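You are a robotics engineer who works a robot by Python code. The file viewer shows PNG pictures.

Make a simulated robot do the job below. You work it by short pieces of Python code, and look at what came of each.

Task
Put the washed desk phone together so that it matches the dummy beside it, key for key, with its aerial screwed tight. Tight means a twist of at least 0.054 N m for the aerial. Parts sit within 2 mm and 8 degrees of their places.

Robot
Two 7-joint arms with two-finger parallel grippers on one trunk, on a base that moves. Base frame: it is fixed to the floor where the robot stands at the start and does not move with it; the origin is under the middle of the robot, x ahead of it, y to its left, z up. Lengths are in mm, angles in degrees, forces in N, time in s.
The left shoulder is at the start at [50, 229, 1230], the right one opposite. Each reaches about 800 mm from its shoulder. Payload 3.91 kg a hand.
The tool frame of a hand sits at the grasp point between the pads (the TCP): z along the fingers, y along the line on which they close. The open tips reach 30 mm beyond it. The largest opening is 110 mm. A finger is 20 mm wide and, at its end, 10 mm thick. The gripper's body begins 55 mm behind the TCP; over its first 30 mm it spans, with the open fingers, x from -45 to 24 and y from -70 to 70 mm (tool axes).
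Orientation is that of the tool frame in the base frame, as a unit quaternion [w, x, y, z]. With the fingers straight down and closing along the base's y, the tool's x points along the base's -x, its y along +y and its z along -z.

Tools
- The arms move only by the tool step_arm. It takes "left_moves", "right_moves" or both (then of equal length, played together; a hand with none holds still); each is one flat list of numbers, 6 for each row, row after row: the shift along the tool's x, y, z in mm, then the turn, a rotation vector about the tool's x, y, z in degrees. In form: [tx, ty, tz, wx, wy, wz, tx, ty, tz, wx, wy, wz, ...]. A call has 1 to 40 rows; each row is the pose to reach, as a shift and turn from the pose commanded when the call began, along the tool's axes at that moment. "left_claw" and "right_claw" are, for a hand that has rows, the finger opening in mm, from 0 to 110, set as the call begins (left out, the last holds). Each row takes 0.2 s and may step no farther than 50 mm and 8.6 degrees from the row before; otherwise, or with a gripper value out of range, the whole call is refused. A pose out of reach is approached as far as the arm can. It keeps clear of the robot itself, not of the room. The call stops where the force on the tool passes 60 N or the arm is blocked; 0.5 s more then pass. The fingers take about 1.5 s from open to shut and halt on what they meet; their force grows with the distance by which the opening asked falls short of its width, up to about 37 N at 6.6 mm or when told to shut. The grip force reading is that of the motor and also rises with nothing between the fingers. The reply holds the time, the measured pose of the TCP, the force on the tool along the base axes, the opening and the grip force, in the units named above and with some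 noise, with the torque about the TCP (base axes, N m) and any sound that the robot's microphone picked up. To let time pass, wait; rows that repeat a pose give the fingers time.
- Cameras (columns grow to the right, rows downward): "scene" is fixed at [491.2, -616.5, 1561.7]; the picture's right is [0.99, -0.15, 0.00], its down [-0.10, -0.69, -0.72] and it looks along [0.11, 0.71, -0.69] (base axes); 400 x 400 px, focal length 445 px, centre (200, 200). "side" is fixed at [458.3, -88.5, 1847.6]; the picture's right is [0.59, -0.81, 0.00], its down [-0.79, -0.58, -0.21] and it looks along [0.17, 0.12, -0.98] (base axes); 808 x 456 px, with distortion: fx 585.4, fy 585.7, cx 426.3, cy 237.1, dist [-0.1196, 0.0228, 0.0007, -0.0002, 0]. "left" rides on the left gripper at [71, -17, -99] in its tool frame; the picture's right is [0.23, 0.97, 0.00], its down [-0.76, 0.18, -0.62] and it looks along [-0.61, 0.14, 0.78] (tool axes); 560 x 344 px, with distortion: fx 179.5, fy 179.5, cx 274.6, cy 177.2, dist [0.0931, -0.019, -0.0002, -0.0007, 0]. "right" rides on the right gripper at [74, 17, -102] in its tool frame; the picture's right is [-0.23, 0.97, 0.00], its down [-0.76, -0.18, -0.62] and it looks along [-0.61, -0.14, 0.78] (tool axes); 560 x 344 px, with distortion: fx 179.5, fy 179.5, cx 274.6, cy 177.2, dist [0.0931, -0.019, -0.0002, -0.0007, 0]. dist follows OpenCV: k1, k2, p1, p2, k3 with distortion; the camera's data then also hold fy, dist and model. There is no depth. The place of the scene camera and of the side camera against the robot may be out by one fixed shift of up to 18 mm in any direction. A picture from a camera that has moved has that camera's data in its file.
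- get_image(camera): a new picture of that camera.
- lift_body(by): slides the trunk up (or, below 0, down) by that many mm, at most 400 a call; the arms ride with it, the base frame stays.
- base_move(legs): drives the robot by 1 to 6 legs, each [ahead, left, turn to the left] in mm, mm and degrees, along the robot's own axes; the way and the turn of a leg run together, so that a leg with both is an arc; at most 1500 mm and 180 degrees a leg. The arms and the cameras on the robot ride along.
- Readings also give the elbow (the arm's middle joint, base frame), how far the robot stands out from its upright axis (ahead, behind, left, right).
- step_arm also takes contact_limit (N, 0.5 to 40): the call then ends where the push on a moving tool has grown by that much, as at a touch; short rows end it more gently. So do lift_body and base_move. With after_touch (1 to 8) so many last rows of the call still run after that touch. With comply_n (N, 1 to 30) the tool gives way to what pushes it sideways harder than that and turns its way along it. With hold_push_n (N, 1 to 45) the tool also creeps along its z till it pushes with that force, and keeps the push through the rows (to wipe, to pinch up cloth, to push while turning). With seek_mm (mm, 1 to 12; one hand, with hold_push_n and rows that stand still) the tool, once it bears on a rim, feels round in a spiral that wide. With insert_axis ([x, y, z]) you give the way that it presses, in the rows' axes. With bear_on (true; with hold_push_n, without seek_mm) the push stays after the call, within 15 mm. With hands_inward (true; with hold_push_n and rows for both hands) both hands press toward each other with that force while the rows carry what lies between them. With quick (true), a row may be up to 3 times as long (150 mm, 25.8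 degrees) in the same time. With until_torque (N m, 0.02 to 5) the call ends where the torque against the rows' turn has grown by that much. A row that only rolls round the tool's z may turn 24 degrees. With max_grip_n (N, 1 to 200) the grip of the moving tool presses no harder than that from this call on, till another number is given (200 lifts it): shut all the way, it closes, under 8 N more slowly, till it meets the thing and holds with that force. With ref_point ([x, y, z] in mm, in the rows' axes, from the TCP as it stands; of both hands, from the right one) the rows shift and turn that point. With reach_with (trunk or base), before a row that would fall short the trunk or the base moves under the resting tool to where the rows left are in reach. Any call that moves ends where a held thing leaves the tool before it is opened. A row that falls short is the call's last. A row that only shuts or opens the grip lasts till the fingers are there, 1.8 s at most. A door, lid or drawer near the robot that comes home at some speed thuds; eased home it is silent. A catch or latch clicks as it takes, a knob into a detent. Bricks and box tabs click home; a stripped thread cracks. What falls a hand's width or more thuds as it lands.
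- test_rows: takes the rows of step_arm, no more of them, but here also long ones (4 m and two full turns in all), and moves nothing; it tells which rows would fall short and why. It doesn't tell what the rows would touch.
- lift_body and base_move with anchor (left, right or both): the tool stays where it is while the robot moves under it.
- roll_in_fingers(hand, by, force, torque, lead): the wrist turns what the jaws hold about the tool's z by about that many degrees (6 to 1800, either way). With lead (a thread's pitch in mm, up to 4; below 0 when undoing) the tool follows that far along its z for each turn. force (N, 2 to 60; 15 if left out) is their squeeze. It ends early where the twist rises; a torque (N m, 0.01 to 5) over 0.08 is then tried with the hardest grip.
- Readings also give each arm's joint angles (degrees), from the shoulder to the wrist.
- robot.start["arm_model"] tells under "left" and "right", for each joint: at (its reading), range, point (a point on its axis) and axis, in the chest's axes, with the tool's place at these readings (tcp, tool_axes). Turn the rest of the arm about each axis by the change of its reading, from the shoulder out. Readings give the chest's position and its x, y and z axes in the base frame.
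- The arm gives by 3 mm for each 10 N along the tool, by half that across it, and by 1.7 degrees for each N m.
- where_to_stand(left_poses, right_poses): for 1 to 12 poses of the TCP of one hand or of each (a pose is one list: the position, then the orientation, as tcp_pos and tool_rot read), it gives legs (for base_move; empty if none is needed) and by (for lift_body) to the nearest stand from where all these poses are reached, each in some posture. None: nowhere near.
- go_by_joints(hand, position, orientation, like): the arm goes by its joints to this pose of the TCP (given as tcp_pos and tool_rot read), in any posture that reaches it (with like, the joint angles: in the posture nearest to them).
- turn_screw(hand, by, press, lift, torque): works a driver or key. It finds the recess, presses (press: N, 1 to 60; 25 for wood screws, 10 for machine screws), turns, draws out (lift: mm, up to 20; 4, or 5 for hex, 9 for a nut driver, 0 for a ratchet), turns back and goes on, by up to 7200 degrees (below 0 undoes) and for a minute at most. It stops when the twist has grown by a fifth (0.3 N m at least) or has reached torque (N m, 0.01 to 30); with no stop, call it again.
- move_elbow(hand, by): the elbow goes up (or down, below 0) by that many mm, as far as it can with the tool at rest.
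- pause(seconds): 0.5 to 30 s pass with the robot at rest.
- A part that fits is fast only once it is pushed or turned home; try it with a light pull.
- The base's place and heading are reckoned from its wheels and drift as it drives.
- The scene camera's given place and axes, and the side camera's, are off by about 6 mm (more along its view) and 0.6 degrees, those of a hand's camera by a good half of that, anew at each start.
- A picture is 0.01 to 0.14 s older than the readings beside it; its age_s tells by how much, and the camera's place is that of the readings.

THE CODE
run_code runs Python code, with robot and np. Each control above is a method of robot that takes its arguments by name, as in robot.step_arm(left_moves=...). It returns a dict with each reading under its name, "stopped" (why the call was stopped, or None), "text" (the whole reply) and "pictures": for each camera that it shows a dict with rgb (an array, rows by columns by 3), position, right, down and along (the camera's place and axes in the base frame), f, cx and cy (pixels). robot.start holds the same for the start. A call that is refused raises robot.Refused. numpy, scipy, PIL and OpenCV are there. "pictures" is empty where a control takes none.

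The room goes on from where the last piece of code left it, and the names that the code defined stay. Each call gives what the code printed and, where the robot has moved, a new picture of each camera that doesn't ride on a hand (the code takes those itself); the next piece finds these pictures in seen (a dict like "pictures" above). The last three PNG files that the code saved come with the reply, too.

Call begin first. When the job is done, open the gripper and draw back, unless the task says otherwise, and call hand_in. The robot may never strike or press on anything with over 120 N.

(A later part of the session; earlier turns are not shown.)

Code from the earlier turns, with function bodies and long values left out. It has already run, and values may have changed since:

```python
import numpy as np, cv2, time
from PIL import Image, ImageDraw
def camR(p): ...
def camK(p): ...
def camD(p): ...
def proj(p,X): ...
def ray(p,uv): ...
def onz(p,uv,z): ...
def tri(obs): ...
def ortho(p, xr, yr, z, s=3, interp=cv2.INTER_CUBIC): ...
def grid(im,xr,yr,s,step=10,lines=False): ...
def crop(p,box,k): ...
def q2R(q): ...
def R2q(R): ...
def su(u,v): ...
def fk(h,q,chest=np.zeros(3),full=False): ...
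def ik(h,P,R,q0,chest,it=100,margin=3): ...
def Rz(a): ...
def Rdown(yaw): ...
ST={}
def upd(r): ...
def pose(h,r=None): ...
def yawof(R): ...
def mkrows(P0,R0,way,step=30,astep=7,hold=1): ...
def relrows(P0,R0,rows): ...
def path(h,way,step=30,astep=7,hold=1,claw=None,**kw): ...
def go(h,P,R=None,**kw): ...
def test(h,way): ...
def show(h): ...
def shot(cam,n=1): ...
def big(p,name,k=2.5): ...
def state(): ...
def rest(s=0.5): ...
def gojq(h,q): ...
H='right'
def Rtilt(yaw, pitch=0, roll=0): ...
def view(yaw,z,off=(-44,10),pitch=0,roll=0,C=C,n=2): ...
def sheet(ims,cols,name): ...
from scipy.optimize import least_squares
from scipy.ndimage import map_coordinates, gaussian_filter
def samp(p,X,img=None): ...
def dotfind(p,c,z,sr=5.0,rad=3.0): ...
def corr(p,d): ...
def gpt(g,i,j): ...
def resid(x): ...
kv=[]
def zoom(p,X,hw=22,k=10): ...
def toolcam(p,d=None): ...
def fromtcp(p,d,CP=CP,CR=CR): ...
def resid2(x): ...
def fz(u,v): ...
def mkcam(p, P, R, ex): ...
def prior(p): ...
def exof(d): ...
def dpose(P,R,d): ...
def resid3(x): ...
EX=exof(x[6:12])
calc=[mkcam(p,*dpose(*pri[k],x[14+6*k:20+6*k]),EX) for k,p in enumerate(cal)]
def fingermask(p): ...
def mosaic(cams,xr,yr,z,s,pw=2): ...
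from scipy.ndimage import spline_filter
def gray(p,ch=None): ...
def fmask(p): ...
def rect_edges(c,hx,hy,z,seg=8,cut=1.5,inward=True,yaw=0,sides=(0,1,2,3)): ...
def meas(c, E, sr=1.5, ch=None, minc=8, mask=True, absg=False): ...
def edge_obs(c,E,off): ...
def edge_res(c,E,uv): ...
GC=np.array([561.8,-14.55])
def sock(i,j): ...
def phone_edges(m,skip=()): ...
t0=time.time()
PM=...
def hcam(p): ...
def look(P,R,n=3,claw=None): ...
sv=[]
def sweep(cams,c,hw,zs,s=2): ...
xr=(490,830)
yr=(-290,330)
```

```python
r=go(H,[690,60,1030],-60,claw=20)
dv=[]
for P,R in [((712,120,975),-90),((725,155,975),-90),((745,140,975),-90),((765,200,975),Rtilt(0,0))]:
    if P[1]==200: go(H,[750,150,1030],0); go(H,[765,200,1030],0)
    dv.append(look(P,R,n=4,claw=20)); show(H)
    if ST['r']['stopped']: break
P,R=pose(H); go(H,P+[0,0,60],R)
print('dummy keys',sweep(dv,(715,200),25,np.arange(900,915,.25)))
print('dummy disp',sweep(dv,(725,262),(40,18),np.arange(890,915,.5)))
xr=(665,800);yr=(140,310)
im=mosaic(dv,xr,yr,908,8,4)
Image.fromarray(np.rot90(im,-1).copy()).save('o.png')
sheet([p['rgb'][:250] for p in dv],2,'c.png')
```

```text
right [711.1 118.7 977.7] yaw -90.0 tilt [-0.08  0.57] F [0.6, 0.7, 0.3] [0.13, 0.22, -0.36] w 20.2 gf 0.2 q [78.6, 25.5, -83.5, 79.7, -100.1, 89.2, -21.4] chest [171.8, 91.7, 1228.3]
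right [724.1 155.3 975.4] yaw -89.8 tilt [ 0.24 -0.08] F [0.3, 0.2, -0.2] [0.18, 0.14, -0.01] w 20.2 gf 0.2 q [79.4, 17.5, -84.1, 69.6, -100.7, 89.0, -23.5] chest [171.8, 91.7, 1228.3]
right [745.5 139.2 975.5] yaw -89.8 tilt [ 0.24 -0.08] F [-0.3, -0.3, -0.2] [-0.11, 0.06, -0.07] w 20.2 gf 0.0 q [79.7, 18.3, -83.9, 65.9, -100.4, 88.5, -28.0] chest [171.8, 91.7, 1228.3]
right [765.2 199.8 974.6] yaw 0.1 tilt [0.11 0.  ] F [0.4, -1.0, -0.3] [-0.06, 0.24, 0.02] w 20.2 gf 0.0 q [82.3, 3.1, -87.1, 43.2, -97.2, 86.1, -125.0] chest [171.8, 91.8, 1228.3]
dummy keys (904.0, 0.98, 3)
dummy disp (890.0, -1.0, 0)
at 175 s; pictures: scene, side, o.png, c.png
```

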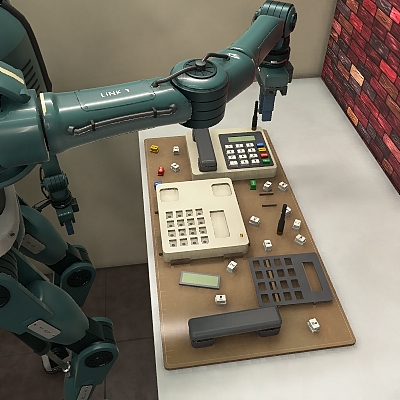

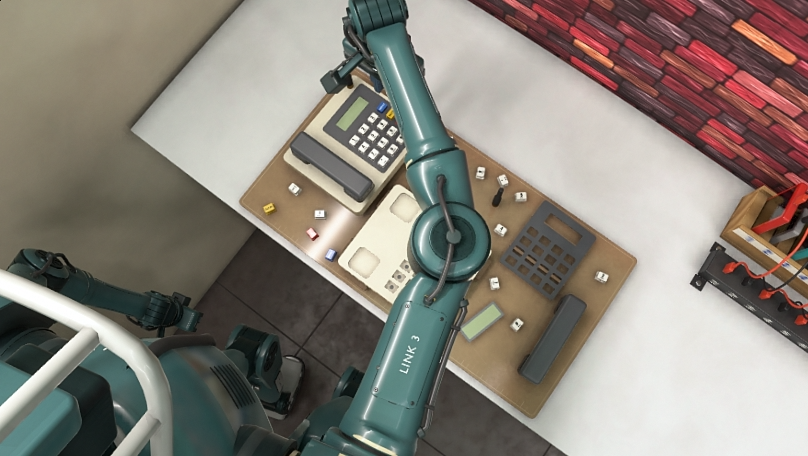

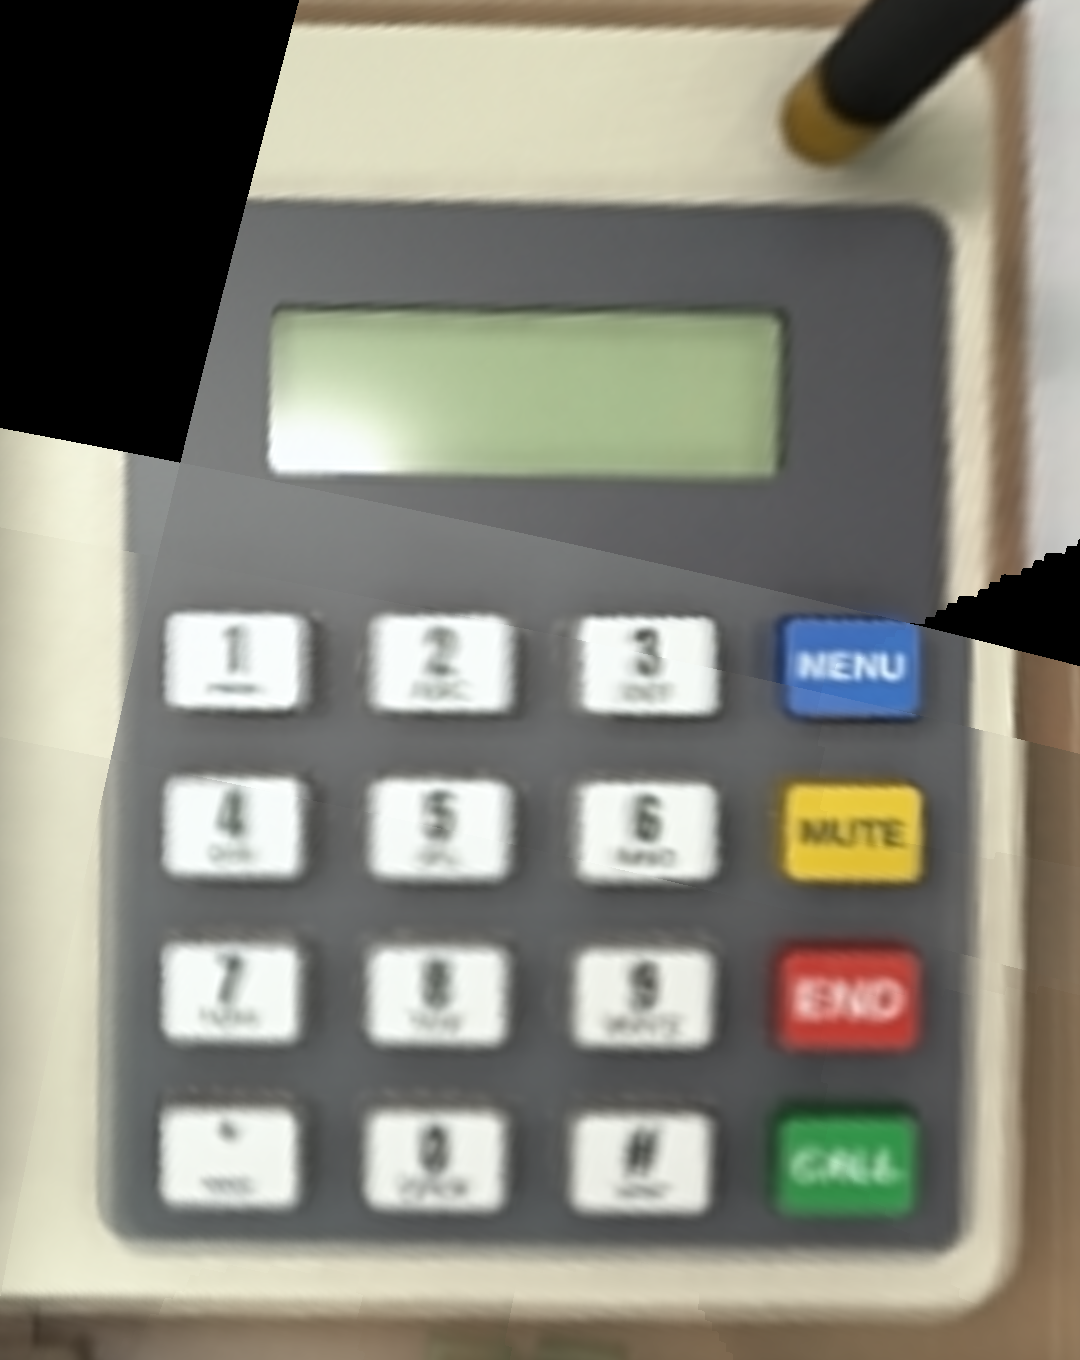

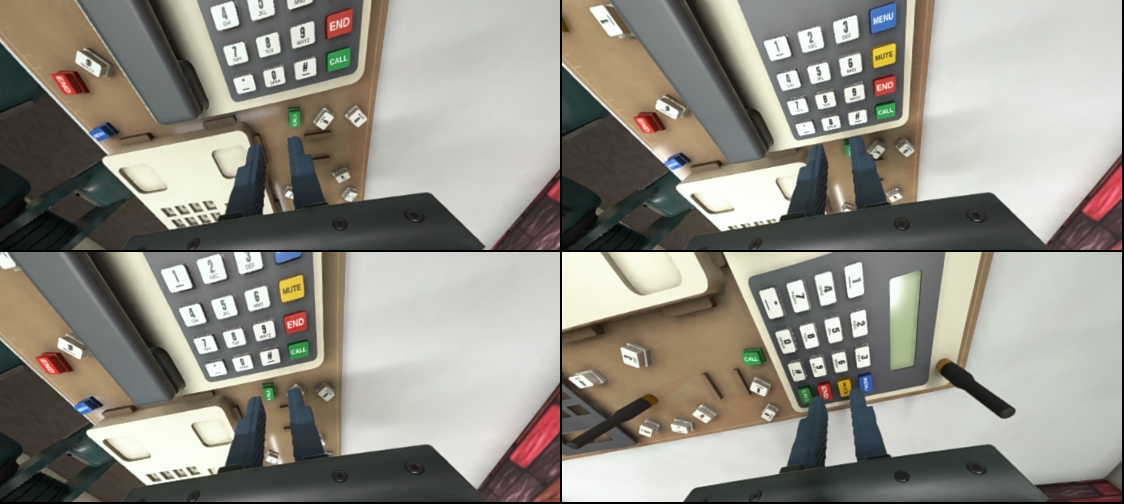

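```python
OB={ # cx,cy,hx,hy,yaw,top
'phone':(593.85,23.4,85.2,100.2,0,898),'pad':(562,-14.5,40,50,0,906),'stud':(666.5,-54.5,4,4,0,907),
'dummy':(697,226,102,87,0,907),'dhs':(635,226,25,82,0,948),'daer':(773,299,9,9,0,981),
'aer':(756,-30.5,7,7,0,951),'plate':(738,-152,72,57,0,881),'hs':(616,-237,80,24,0,920),'disp':(572,-131,39,16,-15,876),
'rail1':(753,84,17,3,0,877),'rail2':(752,48,17,3,0,877),
'cl1':(540,128,20,6,0,878),'cl2':(647,128,20,6,0,878),'cl3':(647,-83,20,6,0,878),'cl4':(540,-83,20,6,0,878),'cl5':(684,-33,6,24,0,878),'cl6':(684,80,6,24,0,878),'cl7':(503,-30,6,26,0,878),'cl8':(503,80,6,26,0,878)}
# name: x,y, direction of the legend's top (deg from +x, ccw)
KEY={'MUTE':(514,279,-115),'END':(524,190,-10),'MENU':(514,143,-83),'1':(567,265,0),'9':(558,200,32),'7':(637,-113,-38),'#':(603,-182,88),'2':(755,-255,8),'4':(722,-67,0),'3':(709,2,-128),'CALL':(730,113,178),'5':(762,104,-45),'0':(797,97,-140),'8':(783,20,-60),'*':(795,-20,150),'6':(790,-62,-140)}
def boxpts(x,y,z,d=4):
    f=lambda a:np.linspace(a[0],a[1],max(2,int(abs(a[1]-a[0])/d)+1))
    X,Y,Z=np.meshgrid(f(x),f(y),f(z),indexing='ij'); m=np.zeros(X.shape,bool); m[[0,-1]]=1;m[:,[0,-1]]=1;m[:,:,[0,-1]]=1
    return np.c_[X[m],Y[m],Z[m]]
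def hand_pts(w):
    o=[]
    for s in(-1,1):
        o+=[boxpts((-10,10),(s*w/2,s*(w/2+10.5)),(8,30),3),boxpts((-10,10),(s*w/2,s*(w/2+15)),(-25,8)),boxpts((-12,12),(s*w/2,s*(w/2+20)),(-55,-25))]
    o+=[boxpts((-45,24),(-70,70),(-85,-55),6),boxpts((-60,45),(-70,70),(-130,-85),8),boxpts((50,100),(-8,42),(-130,-80),6)]
    return np.vstack(o)
def clear(P,R,w,skip=(),extra=None,floor=False):
    pts=hand_pts(w)
    if extra is not None: pts=np.vstack([pts,extra])
    X=pts@R.T+P; X=X[X[:,2]<1010]; best=(99.,None)
    if not len(X): return best
    ob=dict(OB); ob.update({'k'+k:(v[0],v[1],7.2,9.7,v[2],883) for k,v in KEY.items()})
    if floor: best=(X[:,2].min()-868,'mat')
    for n,(cx,cy,hx,hy,a,top) in ob.items():
        if n in skip: continue
        L=(X-[cx,cy,0])@Rz(a); d=np.c_[np.abs(L[:,0])-hx,np.abs(L[:,1])-hy,L[:,2]-top]
        dd=np.linalg.norm(np.maximum(d,0),axis=1)+np.minimum(d.max(1),0)
        if dd.min()<best[0]: best=(float(dd.min()),n)
    return best
def chk(way,w,skip=(),extra=None):
    P0,R0=pose(H); rows=mkrows(P0,R0,way,6,4,0); return min((clear(P,R,w,skip,extra,True) for P,R in rows),key=lambda t:t[0])
def wrapyaw(y):
    # yaw kept within (-275,85)
    return (y+275)%360-275
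def yawway(P0,R0,P1,y1,R1=None):
    y0=wrapyaw(yawof(R0)); n=max(1,int(np.ceil(abs(y1-y0)/60)))
    way=[(P0+(np.array(P1)-P0)*k/n,Rdown(y0+(y1-y0)*k/n)) for k in range(1,n+1)]
    if R1 is not None: way[-1]=(way[-1][0],R1)
    return way
def travel(P1,y1,zs=1005,R1=None,claw=None,extra=None,skip=(),need=8,**kw):
    P0,R0=pose(H); P1=np.array(P1,float); R1=Rdown(y1) if R1 is None else R1
    a=np.r_[P0[:2],max(zs,P0[2])]; b=np.r_[P1[:2],max(zs,P1[2])]
    way=([(a,R0)] if a[2]>P0[2]+1 else [])+yawway(a,R0,b,y1,R1)+([(P1,R1)] if b[2]>P1[2]+1 else [])
    w=max(ST['r']['right_gripper_width'],claw or 0); c=chk(way,w,skip,extra)
    if c[0]<need: raise RuntimeError('clearance %s'%str(c))
    r=path(H,way,claw=claw,**kw)
    if r['stopped']: raise RuntimeError(r['stopped'])
    return r
def keyview(k,yaw,z=945,off=(-55,15),n=4,zs=1005):
    c=np.array([KEY[k][0],KEY[k][1],0.]); P=c-Rz(yaw)@np.array([off[0],off[1],0]); P[2]=z
    while clear(P,Rdown(yaw),20)[0]<12: P[2]+=5
    travel(P,yaw,claw=20,zs=zs); rest(.6); return hcam(shot(H,n))
def keypic(c,k,z=882,hw=15,s=12):
    x,y,a=KEY[k]; t=(np.arange(2*hw*s)+.5)/s-hw; V,U=np.meshgrid(t,t,indexing='ij')
    X=np.stack([-V,-U,0*U],-1)@Rz(a).T+[x,y,z]; uv=proj(c,X).astype(np.float32)
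    im=Image.fromarray(cv2.remap(c['rgb'],uv[...,0],uv[...,1],cv2.INTER_LANCZOS4)); ImageDraw.Draw(im).text((4,4),k,fill=(255,0,0)); return im
KV={}
for k,y in [('CALL',-90),('5',-90),('0',-90),('8',-90),('3',-90),('*',-120),('6',-120),('4',-90)]:
    KV[k]=keyview(k,y,zs=1000); print(k,end=' '); show(H)
sheet([keypic(KV[k],k) for k in KV],4,'c.png')
```

```text
CALL right [715.1  57.8 945.9] yaw -90.2 tilt [-0.16  0.16] F [-0.6, -0.1, 0.4] [0.1, -0.3, -0.19] w 20.2 gf 0.1 q [76.0, 34.9, -85.6, 84.7, -100.7, 85.3, -25.1] chest [171.8, 91.7, 1228.3]
5 right [744.8  49.3 947. ] yaw -90.0 tilt [0.16 0.  ] F [-0.4, -0.1, -0.3] [0.35, -0.36, -0.18] w 20.2 gf 0.1 q [76.4, 33.1, -84.9, 76.9, -100.6, 84.9, -31.2] chest [171.8, 91.7, 1228.3]
0 right [784.5  43.  945.9] yaw -90.0 tilt [0.16 0.  ] F [0.0, -0.7, 0.0] [0.13, 0.24, -0.3] w 20.2 gf 0.0 q [77.0, 29.5, -84.3, 65.0, -99.9, 84.4, -39.4] chest [171.8, 91.8, 1228.3]
8 right [766.5 -35.9 994.1] yaw -90.0 tilt [-0.24  0.24] F [0.0, 0.0, -0.8] [-0.02, 0.07, 0.05] w 20.2 gf 0.1 q [79.9, 44.3, -82.0, 79.1, -97.0, 89.6, -40.6] chest [171.8, 91.7, 1228.3]
3 right [695.4 -51.  950.9] yaw -90.2 tilt [-0.08 -0.24] F [-0.1, -0.8, 0.8] [0.08, 0.08, -0.02] w 20.2 gf 0.0 q [74.3, 53.9, -85.0, 98.2, -100.4, 84.0, -30.4] chest [172.6, 91.4, 1229.6]
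* right [755.6 -63.  993.5] yaw -119.8 tilt [-0.07  0.36] F [0.5, -0.1, -0.3] [0.13, -0.08, 0.27] w 20.2 gf 0.2 q [78.3, 49.4, -80.8, 83.7, -97.3, 89.4, -11.4] chest [172.6, 91.4, 1229.6]
6 right [ 748.2 -103.1  944.3] yaw -119.7 tilt [ 0.23 -0.4 ] F [-0.4, 0.3, 0.0] [0.04, 0.36, 0.22] w 20.2 gf 0.2 q [75.2, 54.5, -85.4, 85.0, -98.3, 82.0, -14.4] chest [173.0, 91.2, 1228.7]
4 right [ 707.  -120.9  947.3] yaw -90.3 tilt [-0.32 -0.16] F [-0.8, 0.6, 0.2] [-0.44, -0.19, 0.25] w 20.2 gf 0.1 q [73.3, 62.2, -84.6, 96.1, -98.5, 81.9, -40.5] chest [173.0, 91.2, 1228.7]
at 195 s; pictures: scene, side, c.png
```

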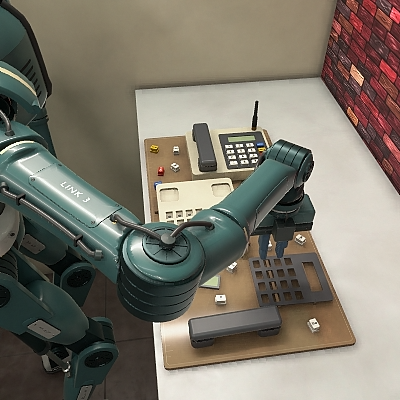

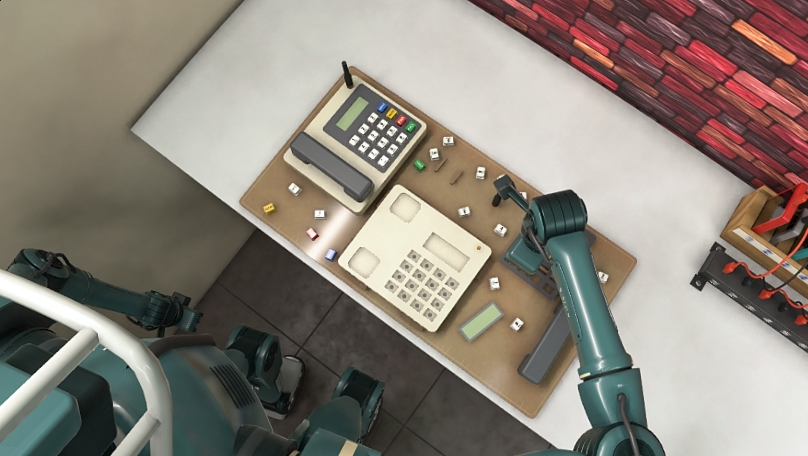

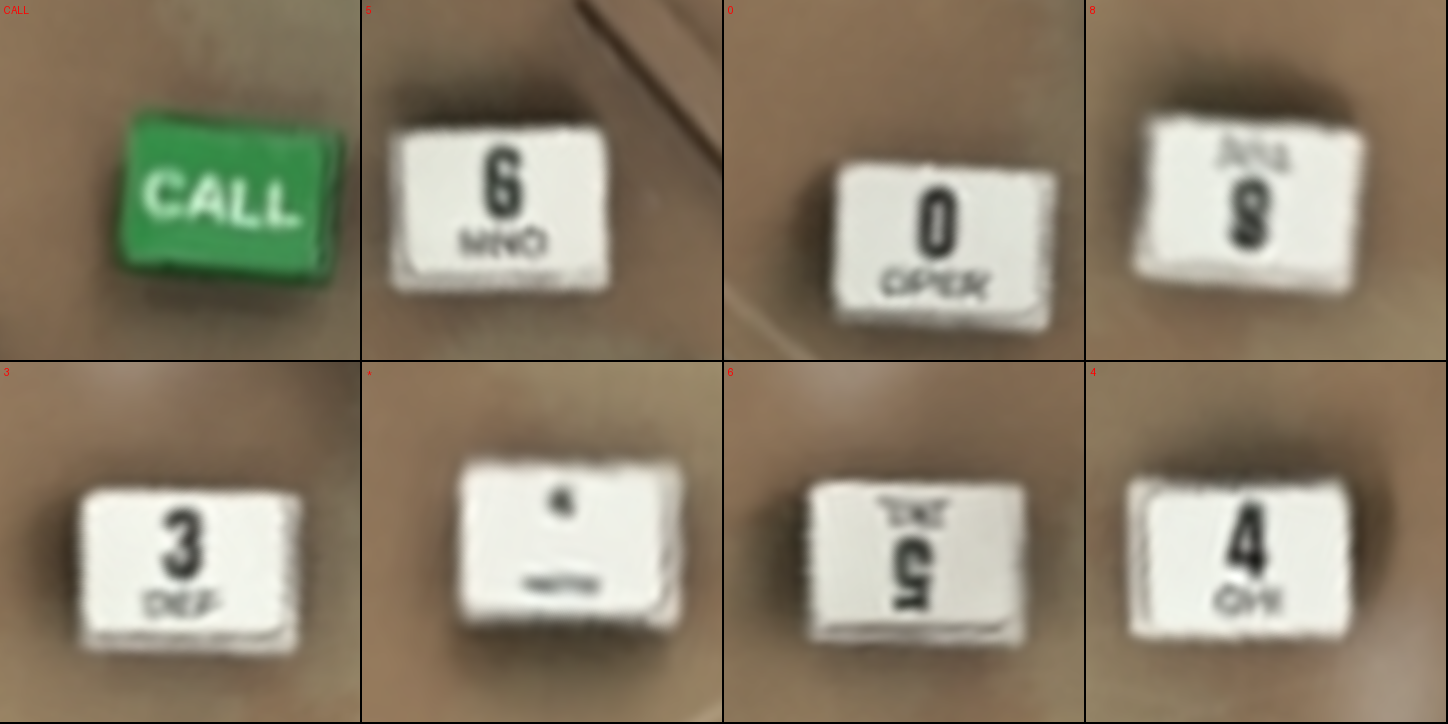

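```python
a,b=KEY['5'],KEY['6']; KEY['6']=a; KEY['5']=(b[0],b[1],40); KV['5'],KV['6']=KV['6'],KV['5']; KEY['8']=(783,20,118)
for k,y in [('2',-60),('7',0),('#',0),('9',-90),('MENU',-90),('END',-90),('1',-90),('MUTE',-90)]:
    KV[k]=keyview(k,y,zs=1000); print(k,end=' '); show(H)
sheet([keypic(KV[k],k) for k in ['2','7','#','9','MENU','END','1','MUTE']],4,'c.png')
```

```text
2 right [ 769.9 -309.5  943.8] yaw -59.7 tilt [ 0.1  -0.06] F [-0.4, 0.2, 0.2] [0.02, -0.19, -0.21] w 20.2 gf 0.0 q [74.3, 68.3, -85.0, 66.0, -91.5, 78.7, -107.7] chest [173.2, 90.3, 1225.9]
7 right [ 694.4 -127.3  945.4] yaw -0.1 tilt [0.23 0.11] F [0.3, 0.8, 0.0] [0.49, -0.37, -0.31] w 20.2 gf 0.1 q [74.2, 65.1, -86.8, 99.8, -98.5, 79.9, -129.6] chest [172.8, 90.7, 1228.8]
# right [ 656.  -197.6  964.4] yaw -0.1 tilt [0.23 0.11] F [0.5, 0.1, -0.2] [-0.07, 0.03, 0.41] w 20.2 gf 0.1 q [72.9, 79.5, -84.8, 107.9, -96.5, 79.7, -136.0] chest [172.8, 90.7, 1228.8]
9 right [543.6 145.4 945.6] yaw -89.7 tilt [-0.49 -0.16] F [-0.3, 0.0, 0.3] [0.0, 0.36, 0.28] w 20.2 gf 0.1 q [72.2, 24.9, -88.0, 109.8, -106.7, 90.2, 9.3] chest [172.6, 92.5, 1227.6]
MENU right [500.3  89.2 946.2] yaw -90.3 tilt [0.   0.32] F [-1.3, 0.0, -0.3] [-0.01, 0.01, -0.12] w 20.2 gf 0.1 q [70.9, 34.9, -89.9, 126.0, -109.1, 90.2, 16.3] chest [171.8, 91.0, 1226.7]
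END right [505.8 133.8 944.3] yaw -89.8 tilt [ 0.08 -0.08] F [-0.8, -0.1, 0.1] [-0.35, -0.15, -0.14] w 20.2 gf 0.0 q [71.6, 25.8, -89.7, 117.7, -108.3, 90.9, 16.4] chest [171.8, 90.9, 1226.7]
1 right [551.7 209.4 943.8] yaw -89.8 tilt [ 0.08 -0.08] F [0.0, -0.6, -0.8] [-0.27, 0.15, -0.26] w 20.2 gf 0.1 q [73.7, 13.2, -88.5, 96.9, -106.0, 89.7, 8.3] chest [171.8, 91.0, 1226.7]
MUTE right [499.4 223.6 947.7] yaw -90.3 tilt [ 0.16 -0.  ] F [-0.4, 0.2, -0.1] [0.04, -0.1, 0.02] w 20.2 gf 0.0 q [73.3, 8.9, -90.0, 102.1, -106.7, 90.9, 18.3] chest [171.8, 90.9, 1226.7]
at 219 s; pictures: scene, side, c.png
```

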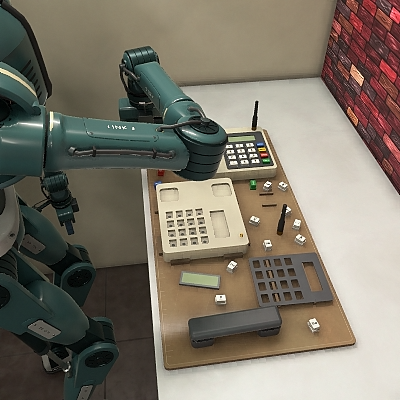

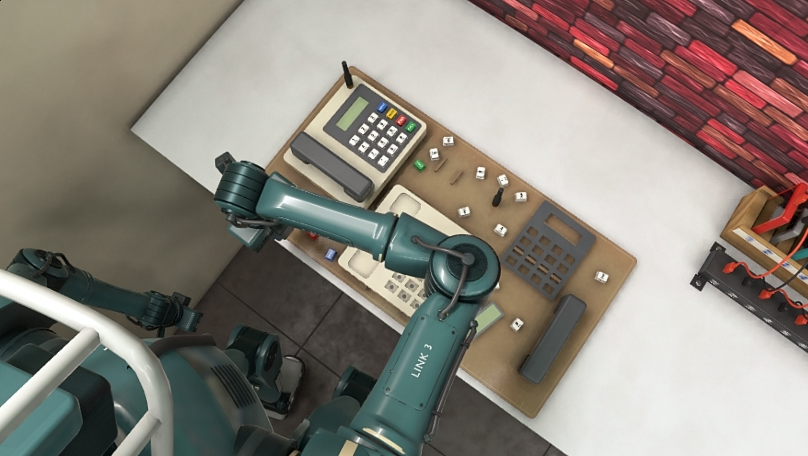

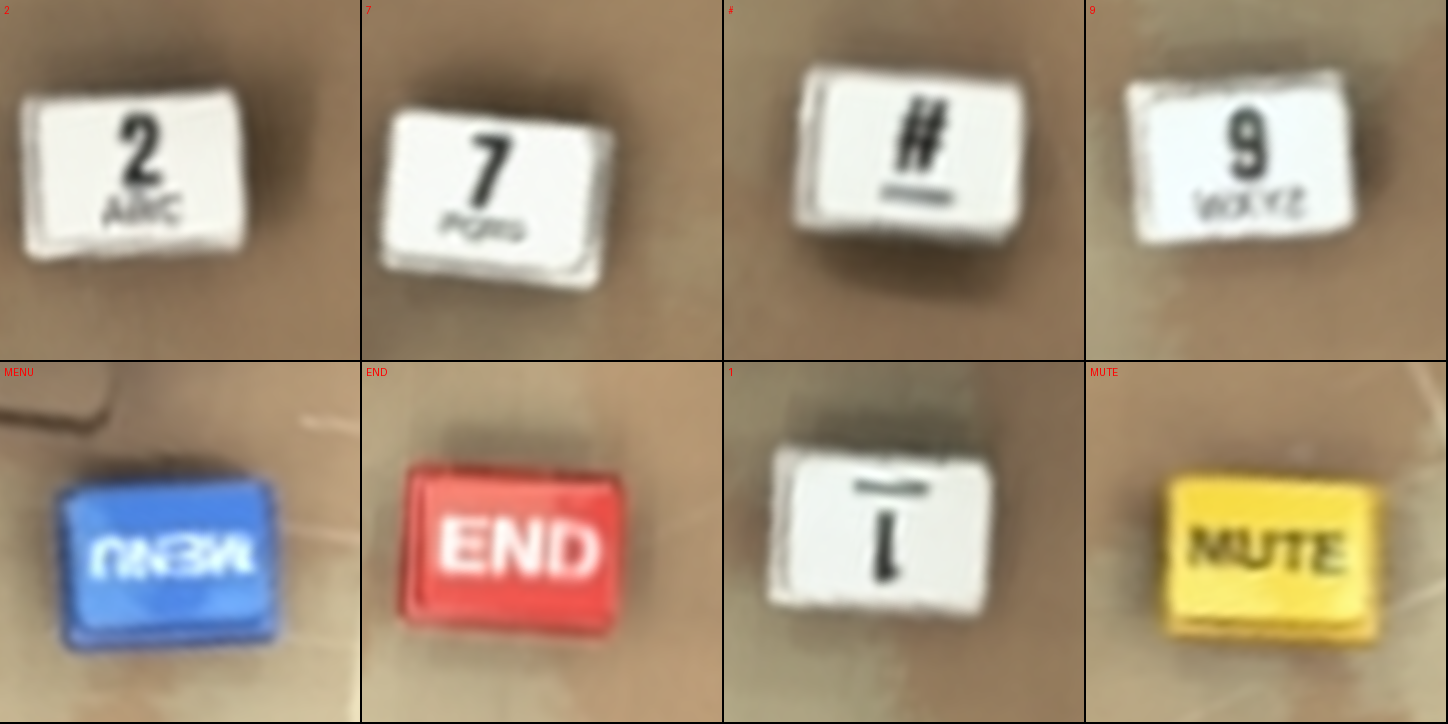

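```python
KEY['MENU']=(514,143,99); KEY['1']=(567,265,177)
def regphone(c,skip=(),srs=(2.2,1.0),sp=.8,sr_=.12,verbose=False):
    E,tag=phone_edges(PM,skip); P0,R0=prior(c); d=np.zeros(6); gray(c); fmask(c)
    for sr in srs:
        cc=mkcam(c,*dpose(P0,R0,d),EX); off,st,ok=meas(cc,E,sr,minc=12); uv=edge_obs(cc,E,off)[ok]; Ek=E[ok]
        if ok.sum()<4: break
        f=lambda d: np.r_[edge_res(mkcam(c,*dpose(P0,R0,d),EX),Ek,uv)/.15,d[:3]/sp*.7,d[3:]/sr_*.7]
        s=least_squares(f,d,loss='cauchy',f_scale=2); d=s.x
    cc=mkcam(c,*dpose(P0,R0,d),EX); cc['n']=int(ok.sum()); cc['d']=d
    if ok.sum()>=4:
        cc['rms']=float(np.median(np.abs(s.fun[:-6]))*.15); cc['sd']=np.sqrt(np.diag(np.linalg.inv(s.jac.T@s.jac)))
        if verbose: print('reg n',cc['n'],'med %.2f'%cc['rms'],'d',d,'sd',cc['sd'][:3])
    return cc
v9=[calc[20]]+[regphone(KV[k],verbose=True) for k in('9','MENU','END')]+[calc[9],calc[10]]
def keywire(x,y,a,kd,z0=868,T=None):
    fx,fy,fh,cx_,cy_,h=kd; L=[]
    for hx,hy,za,zb in((fx,fy,0,fh),(cx_,cy_,fh,h)):
        cs=[(hx,hy),(hx,-hy),(-hx,-hy),(-hx,hy)]
        for i in range(4):
            p,q=cs[i],cs[(i+1)%4]; L+=[[(*p,za),(*q,za)],[(*p,zb),(*q,zb)],[(*p,za),(*p,zb)]]
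    return np.array(L,float)@Rz(a).T+[x,y,z0]
def overlay(c,X,L,hw=22,k=10,col=(255,0,0)):
    u,v=np.round(proj(c,X)).astype(int); im=crop(c,(u-hw,v-hw,u+hw,v+hw),k); d=ImageDraw.Draw(im)
    if L is not None:
        for a,b in (proj(c,L)-[u-hw,v-hw]+.5)*k-.5: d.line([tuple(a),tuple(b)],fill=col)
    return im
KD=[7,9.5,4,6,8.5,13]
sheet([overlay(c,[558,201,875],None,26,10) for c in v9],3,'c.png')
print([np.round(proj(c,[558,201,875]))-26 for c in v9])
```

```text
reg n 17 med 0.05 d [ 1.91 -0.7   0.58  0.02 -0.02 -0.13] sd [0.28 0.31 0.46]
reg n 49 med 0.08 d [ 1.2  -1.45  0.63  0.09  0.12 -0.13] sd [0.09 0.11 0.26]
reg n 23 med 0.03 d [ 2.17 -0.26  0.4   0.04  0.03 -0.14] sd [0.4  0.27 0.5 ]
[array([434.,  17.]), array([252.,  32.]), array([ 308., -122.]), array([300.,  -2.]), array([31., 98.]), array([64., 87.])]
at 219 s; pictures: c.png
```

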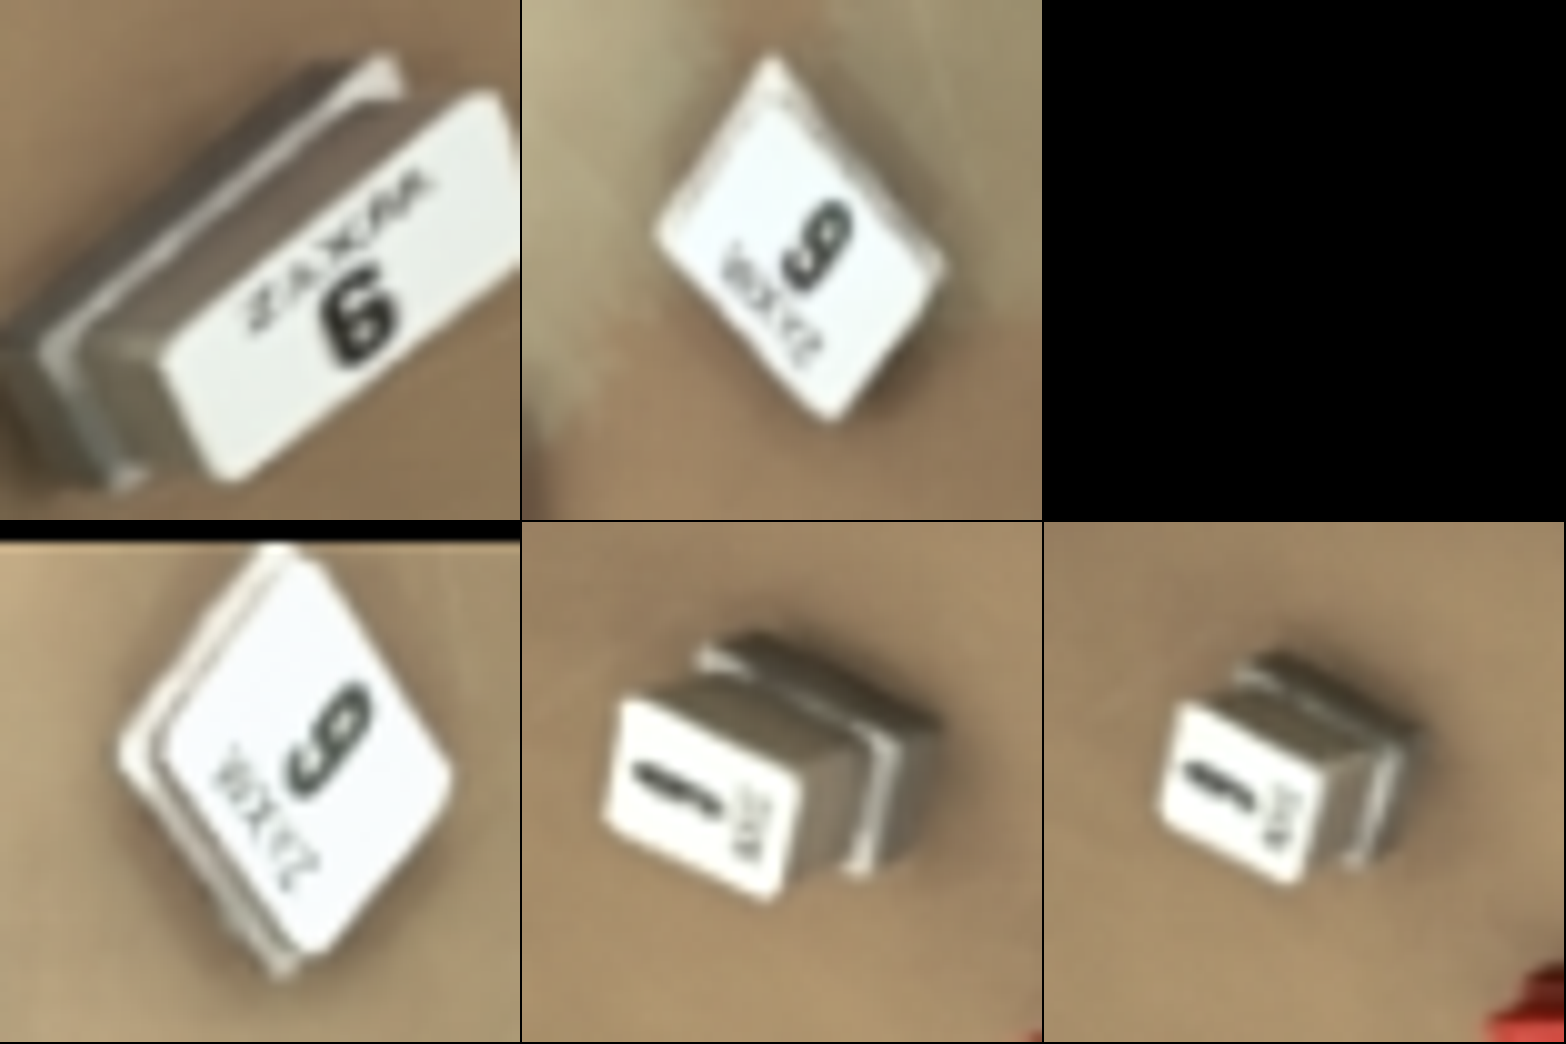

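```python
def rrect(hx,hy,r,n=4):
    if r<=0: return np.array([(hx,hy),(-hx,hy),(-hx,-hy),(hx,-hy)],float)
    o=[]
    for k,(sx,sy) in enumerate([(1,1),(-1,1),(-1,-1),(1,-1)]):
        for t in np.linspace(0,np.pi/2,n)+k*np.pi/2: o.append((sx*(hx-r)+r*np.cos(t),sy*(hy-r)+r*np.sin(t)))
    return np.array(o)
def prism(poly,za,zb,P,R,cam,lab):
    # returns visible faces [(pts,label)] : walls labelled by main direction, then the top
    n=len(poly); lo=np.c_[poly,np.full(n,za)]@R.T+P; hi=np.c_[poly,np.full(n,zb)]@R.T+P; F=[]
    for i in range(n):
        j=(i+1)%n; e=poly[j]-poly[i]; nn=np.array([e[1],-e[0],0.])
        if (R@nn)@(cam-lo[i])>0: F.append((np.array([lo[i],lo[j],hi[j],hi[i]]),lab+(1 if abs(nn[0])>=abs(nn[1]) else 2)))
    F.append((hi,lab)); return F
def keyfaces(P,R,kd,cam):
    fx,fy,fh,cx_,cy_,h=kd[:6]
    return prism(rrect(fx,fy,0),0,fh,P,R,cam,1)+prism(rrect(cx_,cy_,1.3,3),fh,h,P,R,cam,4)
SS=4
def cover(uv,box):
    # smooth coverage of a convex polygon on the supersampled patch
    W,Hh=(box[2]-box[0])*SS,(box[3]-box[1])*SS; q=(uv-box[:2]+.5)*SS-.5
    x0,y0=np.maximum(np.floor(q.min(0)).astype(int)-1,0); x1,y1=np.minimum(np.ceil(q.max(0)).astype(int)+2,[W,Hh])
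    if x1<=x0 or y1<=y0: return None
    X=np.arange(x0,x1,dtype=np.float32)[None];Y=np.arange(y0,y1,dtype=np.float32)[:,None]
    e=np.roll(q,-1,0)-q; ar=np.sum(q[:,0]*e[:,1]-q[:,1]*e[:,0]); sg=1 if ar>0 else -1
    L=np.linalg.norm(e,axis=1); dm=None
    for i in range(len(q)):
        if L[i]<1e-6: continue
        d=sg*(e[i,0]*(Y-q[i,1])-e[i,1]*(X-q[i,0]))/L[i]; dm=d if dm is None else np.minimum(dm,d)
    return (slice(y0,y1),slice(x0,x1)),np.clip(dm+.5,0,1).astype(np.float32)
def layers(c,F,box,nl,sig):
    W,Hh=(box[2]-box[0]),(box[3]-box[1]); A=np.zeros((Hh*SS,W*SS,nl),np.float32); A[...,0]=1
    allp=proj(c,np.vstack([f[0] for f in F])); k=0
    for pts,l in F:
        cv=cover(allp[k:k+len(pts)],box); k+=len(pts)
        if cv is None: continue
        sl,a=cv; A[sl]*=(1-a)[...,None]; A[sl+(l,)]+=a
    A=A.reshape(Hh,SS,W,SS,nl).mean((1,3))
    return gaussian_filter(A,(sig,sig,0),mode='nearest')
def polymask(c,pts,box,grow=0):
    m=np.zeros((box[3]-box[1],box[2]-box[0]),np.uint8); q=proj(c,pts)-box[:2]
    cv2.fillConvexPoly(m,cv2.convexHull(np.round(q*16).astype(np.int32)),1,shift=4)
    if grow: m=cv2.dilate(m,cv2.getStructuringElement(cv2.MORPH_ELLIPSE,(2*grow+1,2*grow+1)))
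    return m>0
class KeyView:
    def __init__(s,c,P,R,kd,grow=4,usemask=True):
        s.c=c; F=keyfaces(P,R,kd,c['position']); pts=np.vstack([f[0] for f in F]); uv=proj(c,pts)
        s.box=b=np.r_[np.maximum(np.floor(uv.min(0))-grow-2,0),np.minimum(np.ceil(uv.max(0))+grow+3,[560,344])].astype(int)
        m=polymask(c,pts,b,grow)
        m&=~polymask(c,np.c_[rrect(kd[3]-1.3,kd[4]-(1.3 if s.col(c,P,R,kd) else 2.5),0),np.full(4,kd[5])]@R.T+P,b)
        if usemask is True: m&=fmask(c)[b[1]:b[3],b[0]:b[2]]>0
        elif usemask is not False: m&=usemask[b[1]:b[3],b[0]:b[2]]>0
        s.m=m; s.I=c['f32'][b[1]:b[3],b[0]:b[2]]; Y,X=np.mgrid[-1:1:m.shape[0]*1j,-1:1:m.shape[1]*1j]
        ao=gaussian_filter(polymask(c,np.c_[rrect(kd[0],kd[1],0),np.zeros(4)]@R.T+P,b).astype(float),3)
        s.B=np.stack([X,Y,X*X,Y*Y,X*Y,ao,ao*X,ao*Y],-1)
    @staticmethod
    def col(c,P,R,kd):
        u,v=np.round(proj(c,P+R@[0,kd[4]-2,kd[5]])).astype(int); p=c['f32'][v,u]; return p.max()-p.min()>60
    def res(s,P,R,kd,sig=.6,full=False):
        A=layers(s.c,keyfaces(P,R,kd,s.c['position']),s.box,7,sig); A=np.concatenate([A,A[...,:1]*s.B],-1)
        M=A[s.m]; y=s.I[s.m]; mu=y.mean(0); co=np.linalg.solve(M.T@M+.02*np.eye(M.shape[1]),M.T@(y-mu))
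        if full: return np.clip(A@co+mu,0,255)
        return (M@co+mu-y).ravel()
    def pic(s,P,R,kd,sig=.6,k=8):
        m=s.res(P,R,kd,sig,True); d=np.clip(128+(m-s.I)*2*s.m[...,None],0,255)
        return Image.fromarray(np.hstack([np.clip(s.I,0,255),m,d]).astype(np.uint8)).resize((m.shape[1]*3*k,m.shape[0]*k),Image.BICUBIC)
def fit(f,x0,h,iters=12,hub=12,tol=.01):
    x=np.array(x0,float); h=np.broadcast_to(h,x.shape); rho=lambda r:np.sum(hub*hub*(np.sqrt(1+(r/hub)**2)-1))
    r=f(x); lam=1e-3
    for it in range(iters):
        J=np.stack([(f(x+h[i]*np.eye(len(x))[i])-r)/h[i] for i in range(len(x))],1); w=1/np.sqrt(1+(r/hub)**2)
        A=J.T@(J*w[:,None]); g=J.T@(r*w)
        for t in range(5):
            dx=-np.linalg.solve(A+lam*np.diag(np.diag(A))+1e-9*np.eye(len(x)),g); best=None
            for m in (1,2):
                r2=f(x+m*dx)
                if rho(r2)<rho(r if best is None else best[1]): best=(m,r2)
            if best: dx*=best[0]; x+=dx; r=best[1]; lam/=3; break
            lam*=10
        else: break
        if np.max(np.abs(dx/h))<tol*10: break
    return x,float(np.sqrt(np.mean(r*r)))
vs=[v9[0],v9[1],v9[3],v9[4],v9[5]]
print(tri([(v9[0],(434+35.7,17+31.5)),(v9[1],(252+29.3,32+24.5)),(v9[3],(300+32.5,-2+21.8)),(v9[4],(31+15.5,98+26.5)),(v9[5],(64+17.5,87+26.3))]))
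```

```text
(array([560.94, 202.3 , 881.88]), [0.8982339038350502, 0.07987134744844629, 0.1998310508628687, 0.6085485909805418, 0.3418517621747536])
at 219 s; pictures: none, as the robot has not moved
```

```python
t0=time.time()
KD=np.array([7,9.5,5,6,8.5,14.]); x0=np.r_[559.6,201.5,35,867.7,KD,.65,np.zeros(8)]
for rep in range(2):
    kvs=[KeyView(c,np.r_[x0[:2],x0[3]],Rz(x0[2]),x0[4:10]) for c in vs]
    def PP(x,i): return np.r_[x[:2]+(x[9+2*i:11+2*i] if i else 0),x[3]]
    f=lambda x: np.concatenate([k.res(PP(x,i),Rz(x[2]),x[4:10],x[10]) for i,k in enumerate(kvs)]+[x[11:]*60,[(x[3]-867.5)*300]])
    x0,rms=fit(f,x0,[.1,.1,.4,.1]+[.1]*6+[.03]+[.1]*8,iters=8); print(x0.round(2).tolist(),rms,time.time()-t0)
sheet([k.pic(PP(x0,i),Rz(x0[2]),x0[4:10],x0[10],5) for i,k in enumerate(kvs)],2,'c.png')
```

```text
[560.07, 202.97, 35.78, 867.27, 6.95, 9.1, 4.27, 6.03, 8.56, 12.83, 0.64, -0.62, -1.59, 0.04, -1.55, -0.47, 0.03, -0.55, 0.01] 8.2041757414079 11.450271606445312
[560.08, 203.01, 35.77, 867.28, 6.96, 9.11, 4.22, 6.03, 8.56, 12.77, 0.64, -0.65, -1.65, 0.03, -1.6, -0.5, 0.05, -0.57, 0.03] 9.073181078779127 14.64729619026184
at 219 s; pictures: none, as the robot has not moved
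```

View /workdir/runs/start0/c.png

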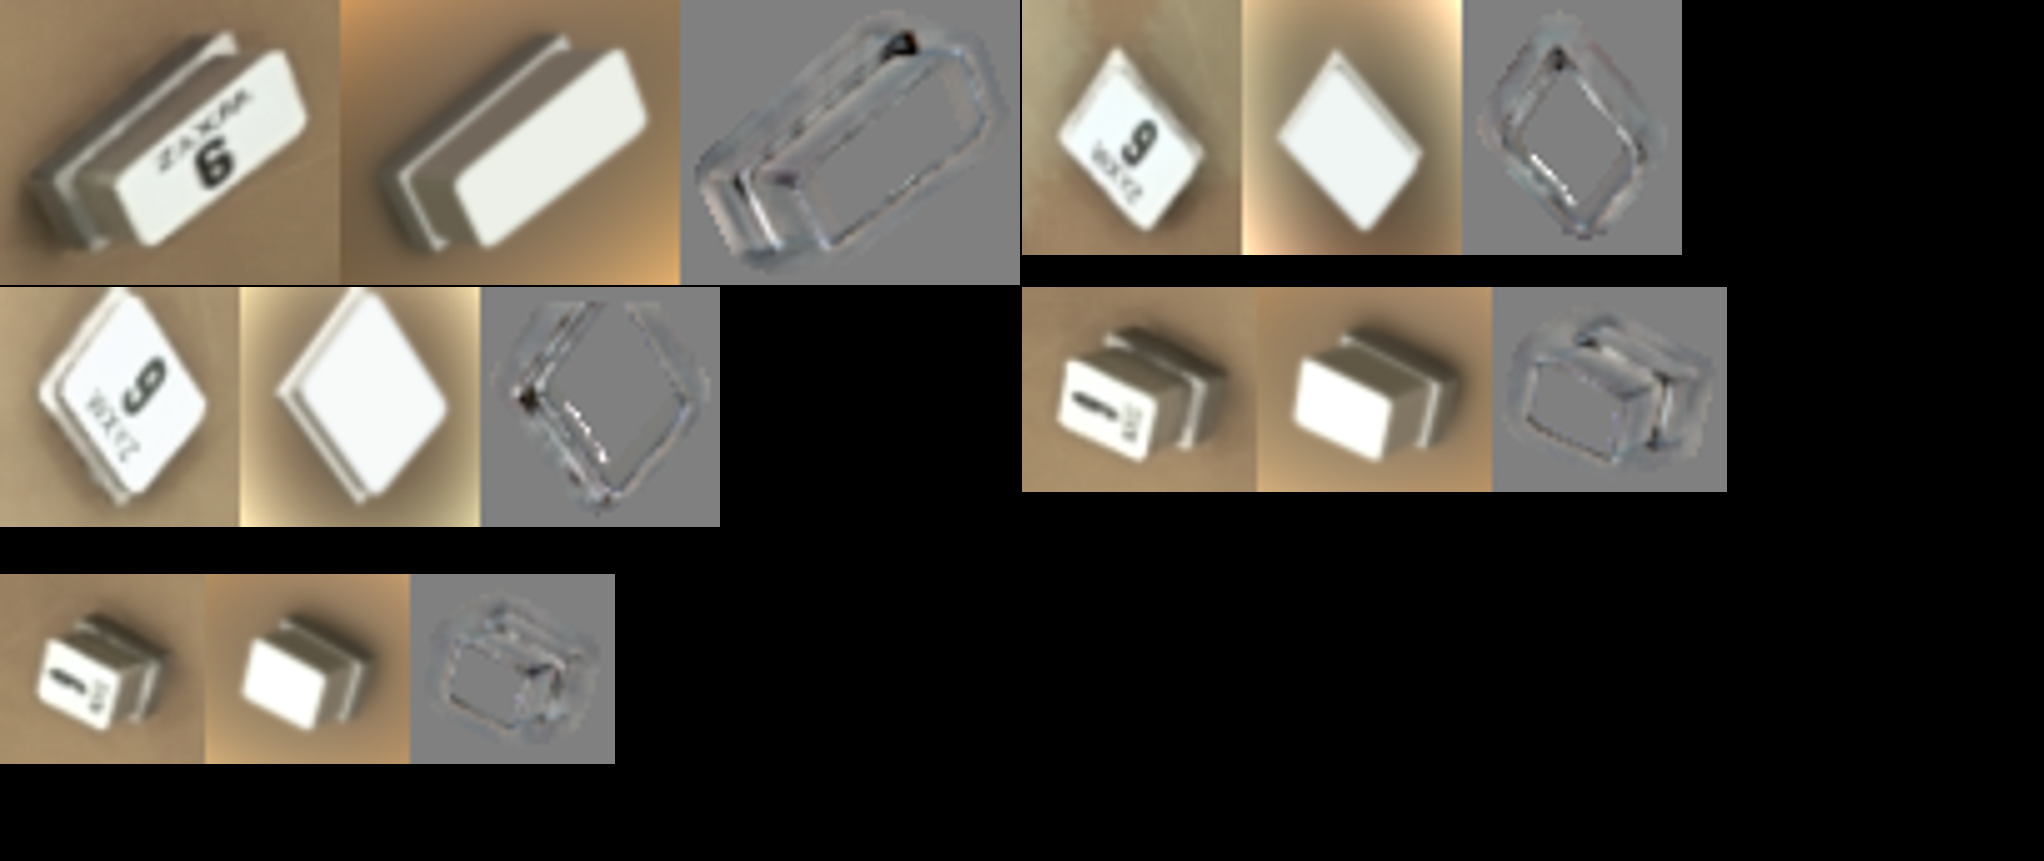

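```python
def lin(c,g):
    q={k:v for k,v in c.items() if not k.startswith('_g')}; q['f32']=255*(c['f32']/255)**g; return q
for gam in (1,2.2):
    x0=np.r_[559.6,201.4,35.7,867.5,7,9.4,5.5,6,8.5,14,.65,np.zeros(8)]
    kvs=[KeyView(lin(c,gam),np.r_[x0[:2],x0[3]],Rz(x0[2]),x0[4:10]) for c in vs]
    f=lambda x: np.concatenate([k.res(PP(x,i),Rz(x[2]),x[4:10],x[10]) for i,k in enumerate(kvs)]+[x[11:]*200,[(x[3]-867.5)*300]])
    x0,rms=fit(f,x0,[.1,.1,.4,.1]+[.1]*6+[.03]+[.1]*8,iters=10); print(gam,x0.round(2).tolist(),rms)
    sheet([k.pic(PP(x0,i),Rz(x0[2]),x0[4:10],x0[10],4) for i,k in enumerate(kvs[:4])],2,'c%d.png'%gam)
```

```text
1 [559.89, 202.43, 35.79, 867.43, 6.9, 9.05, 4.81, 6.01, 8.52, 13.35, 0.64, -0.44, -0.98, 0.07, -0.98, -0.17, -0.31, -0.27, -0.17] 8.481432010811472
2.2 [560.03, 202.91, 35.82, 867.48, 6.91, 8.96, 4.17, 5.95, 8.46, 12.72, 0.58, -0.58, -1.45, 0.03, -1.48, -0.48, 0.04, -0.55, 0.04] 10.473331359900538
at 219 s; pictures: c1.png, c2.png
```

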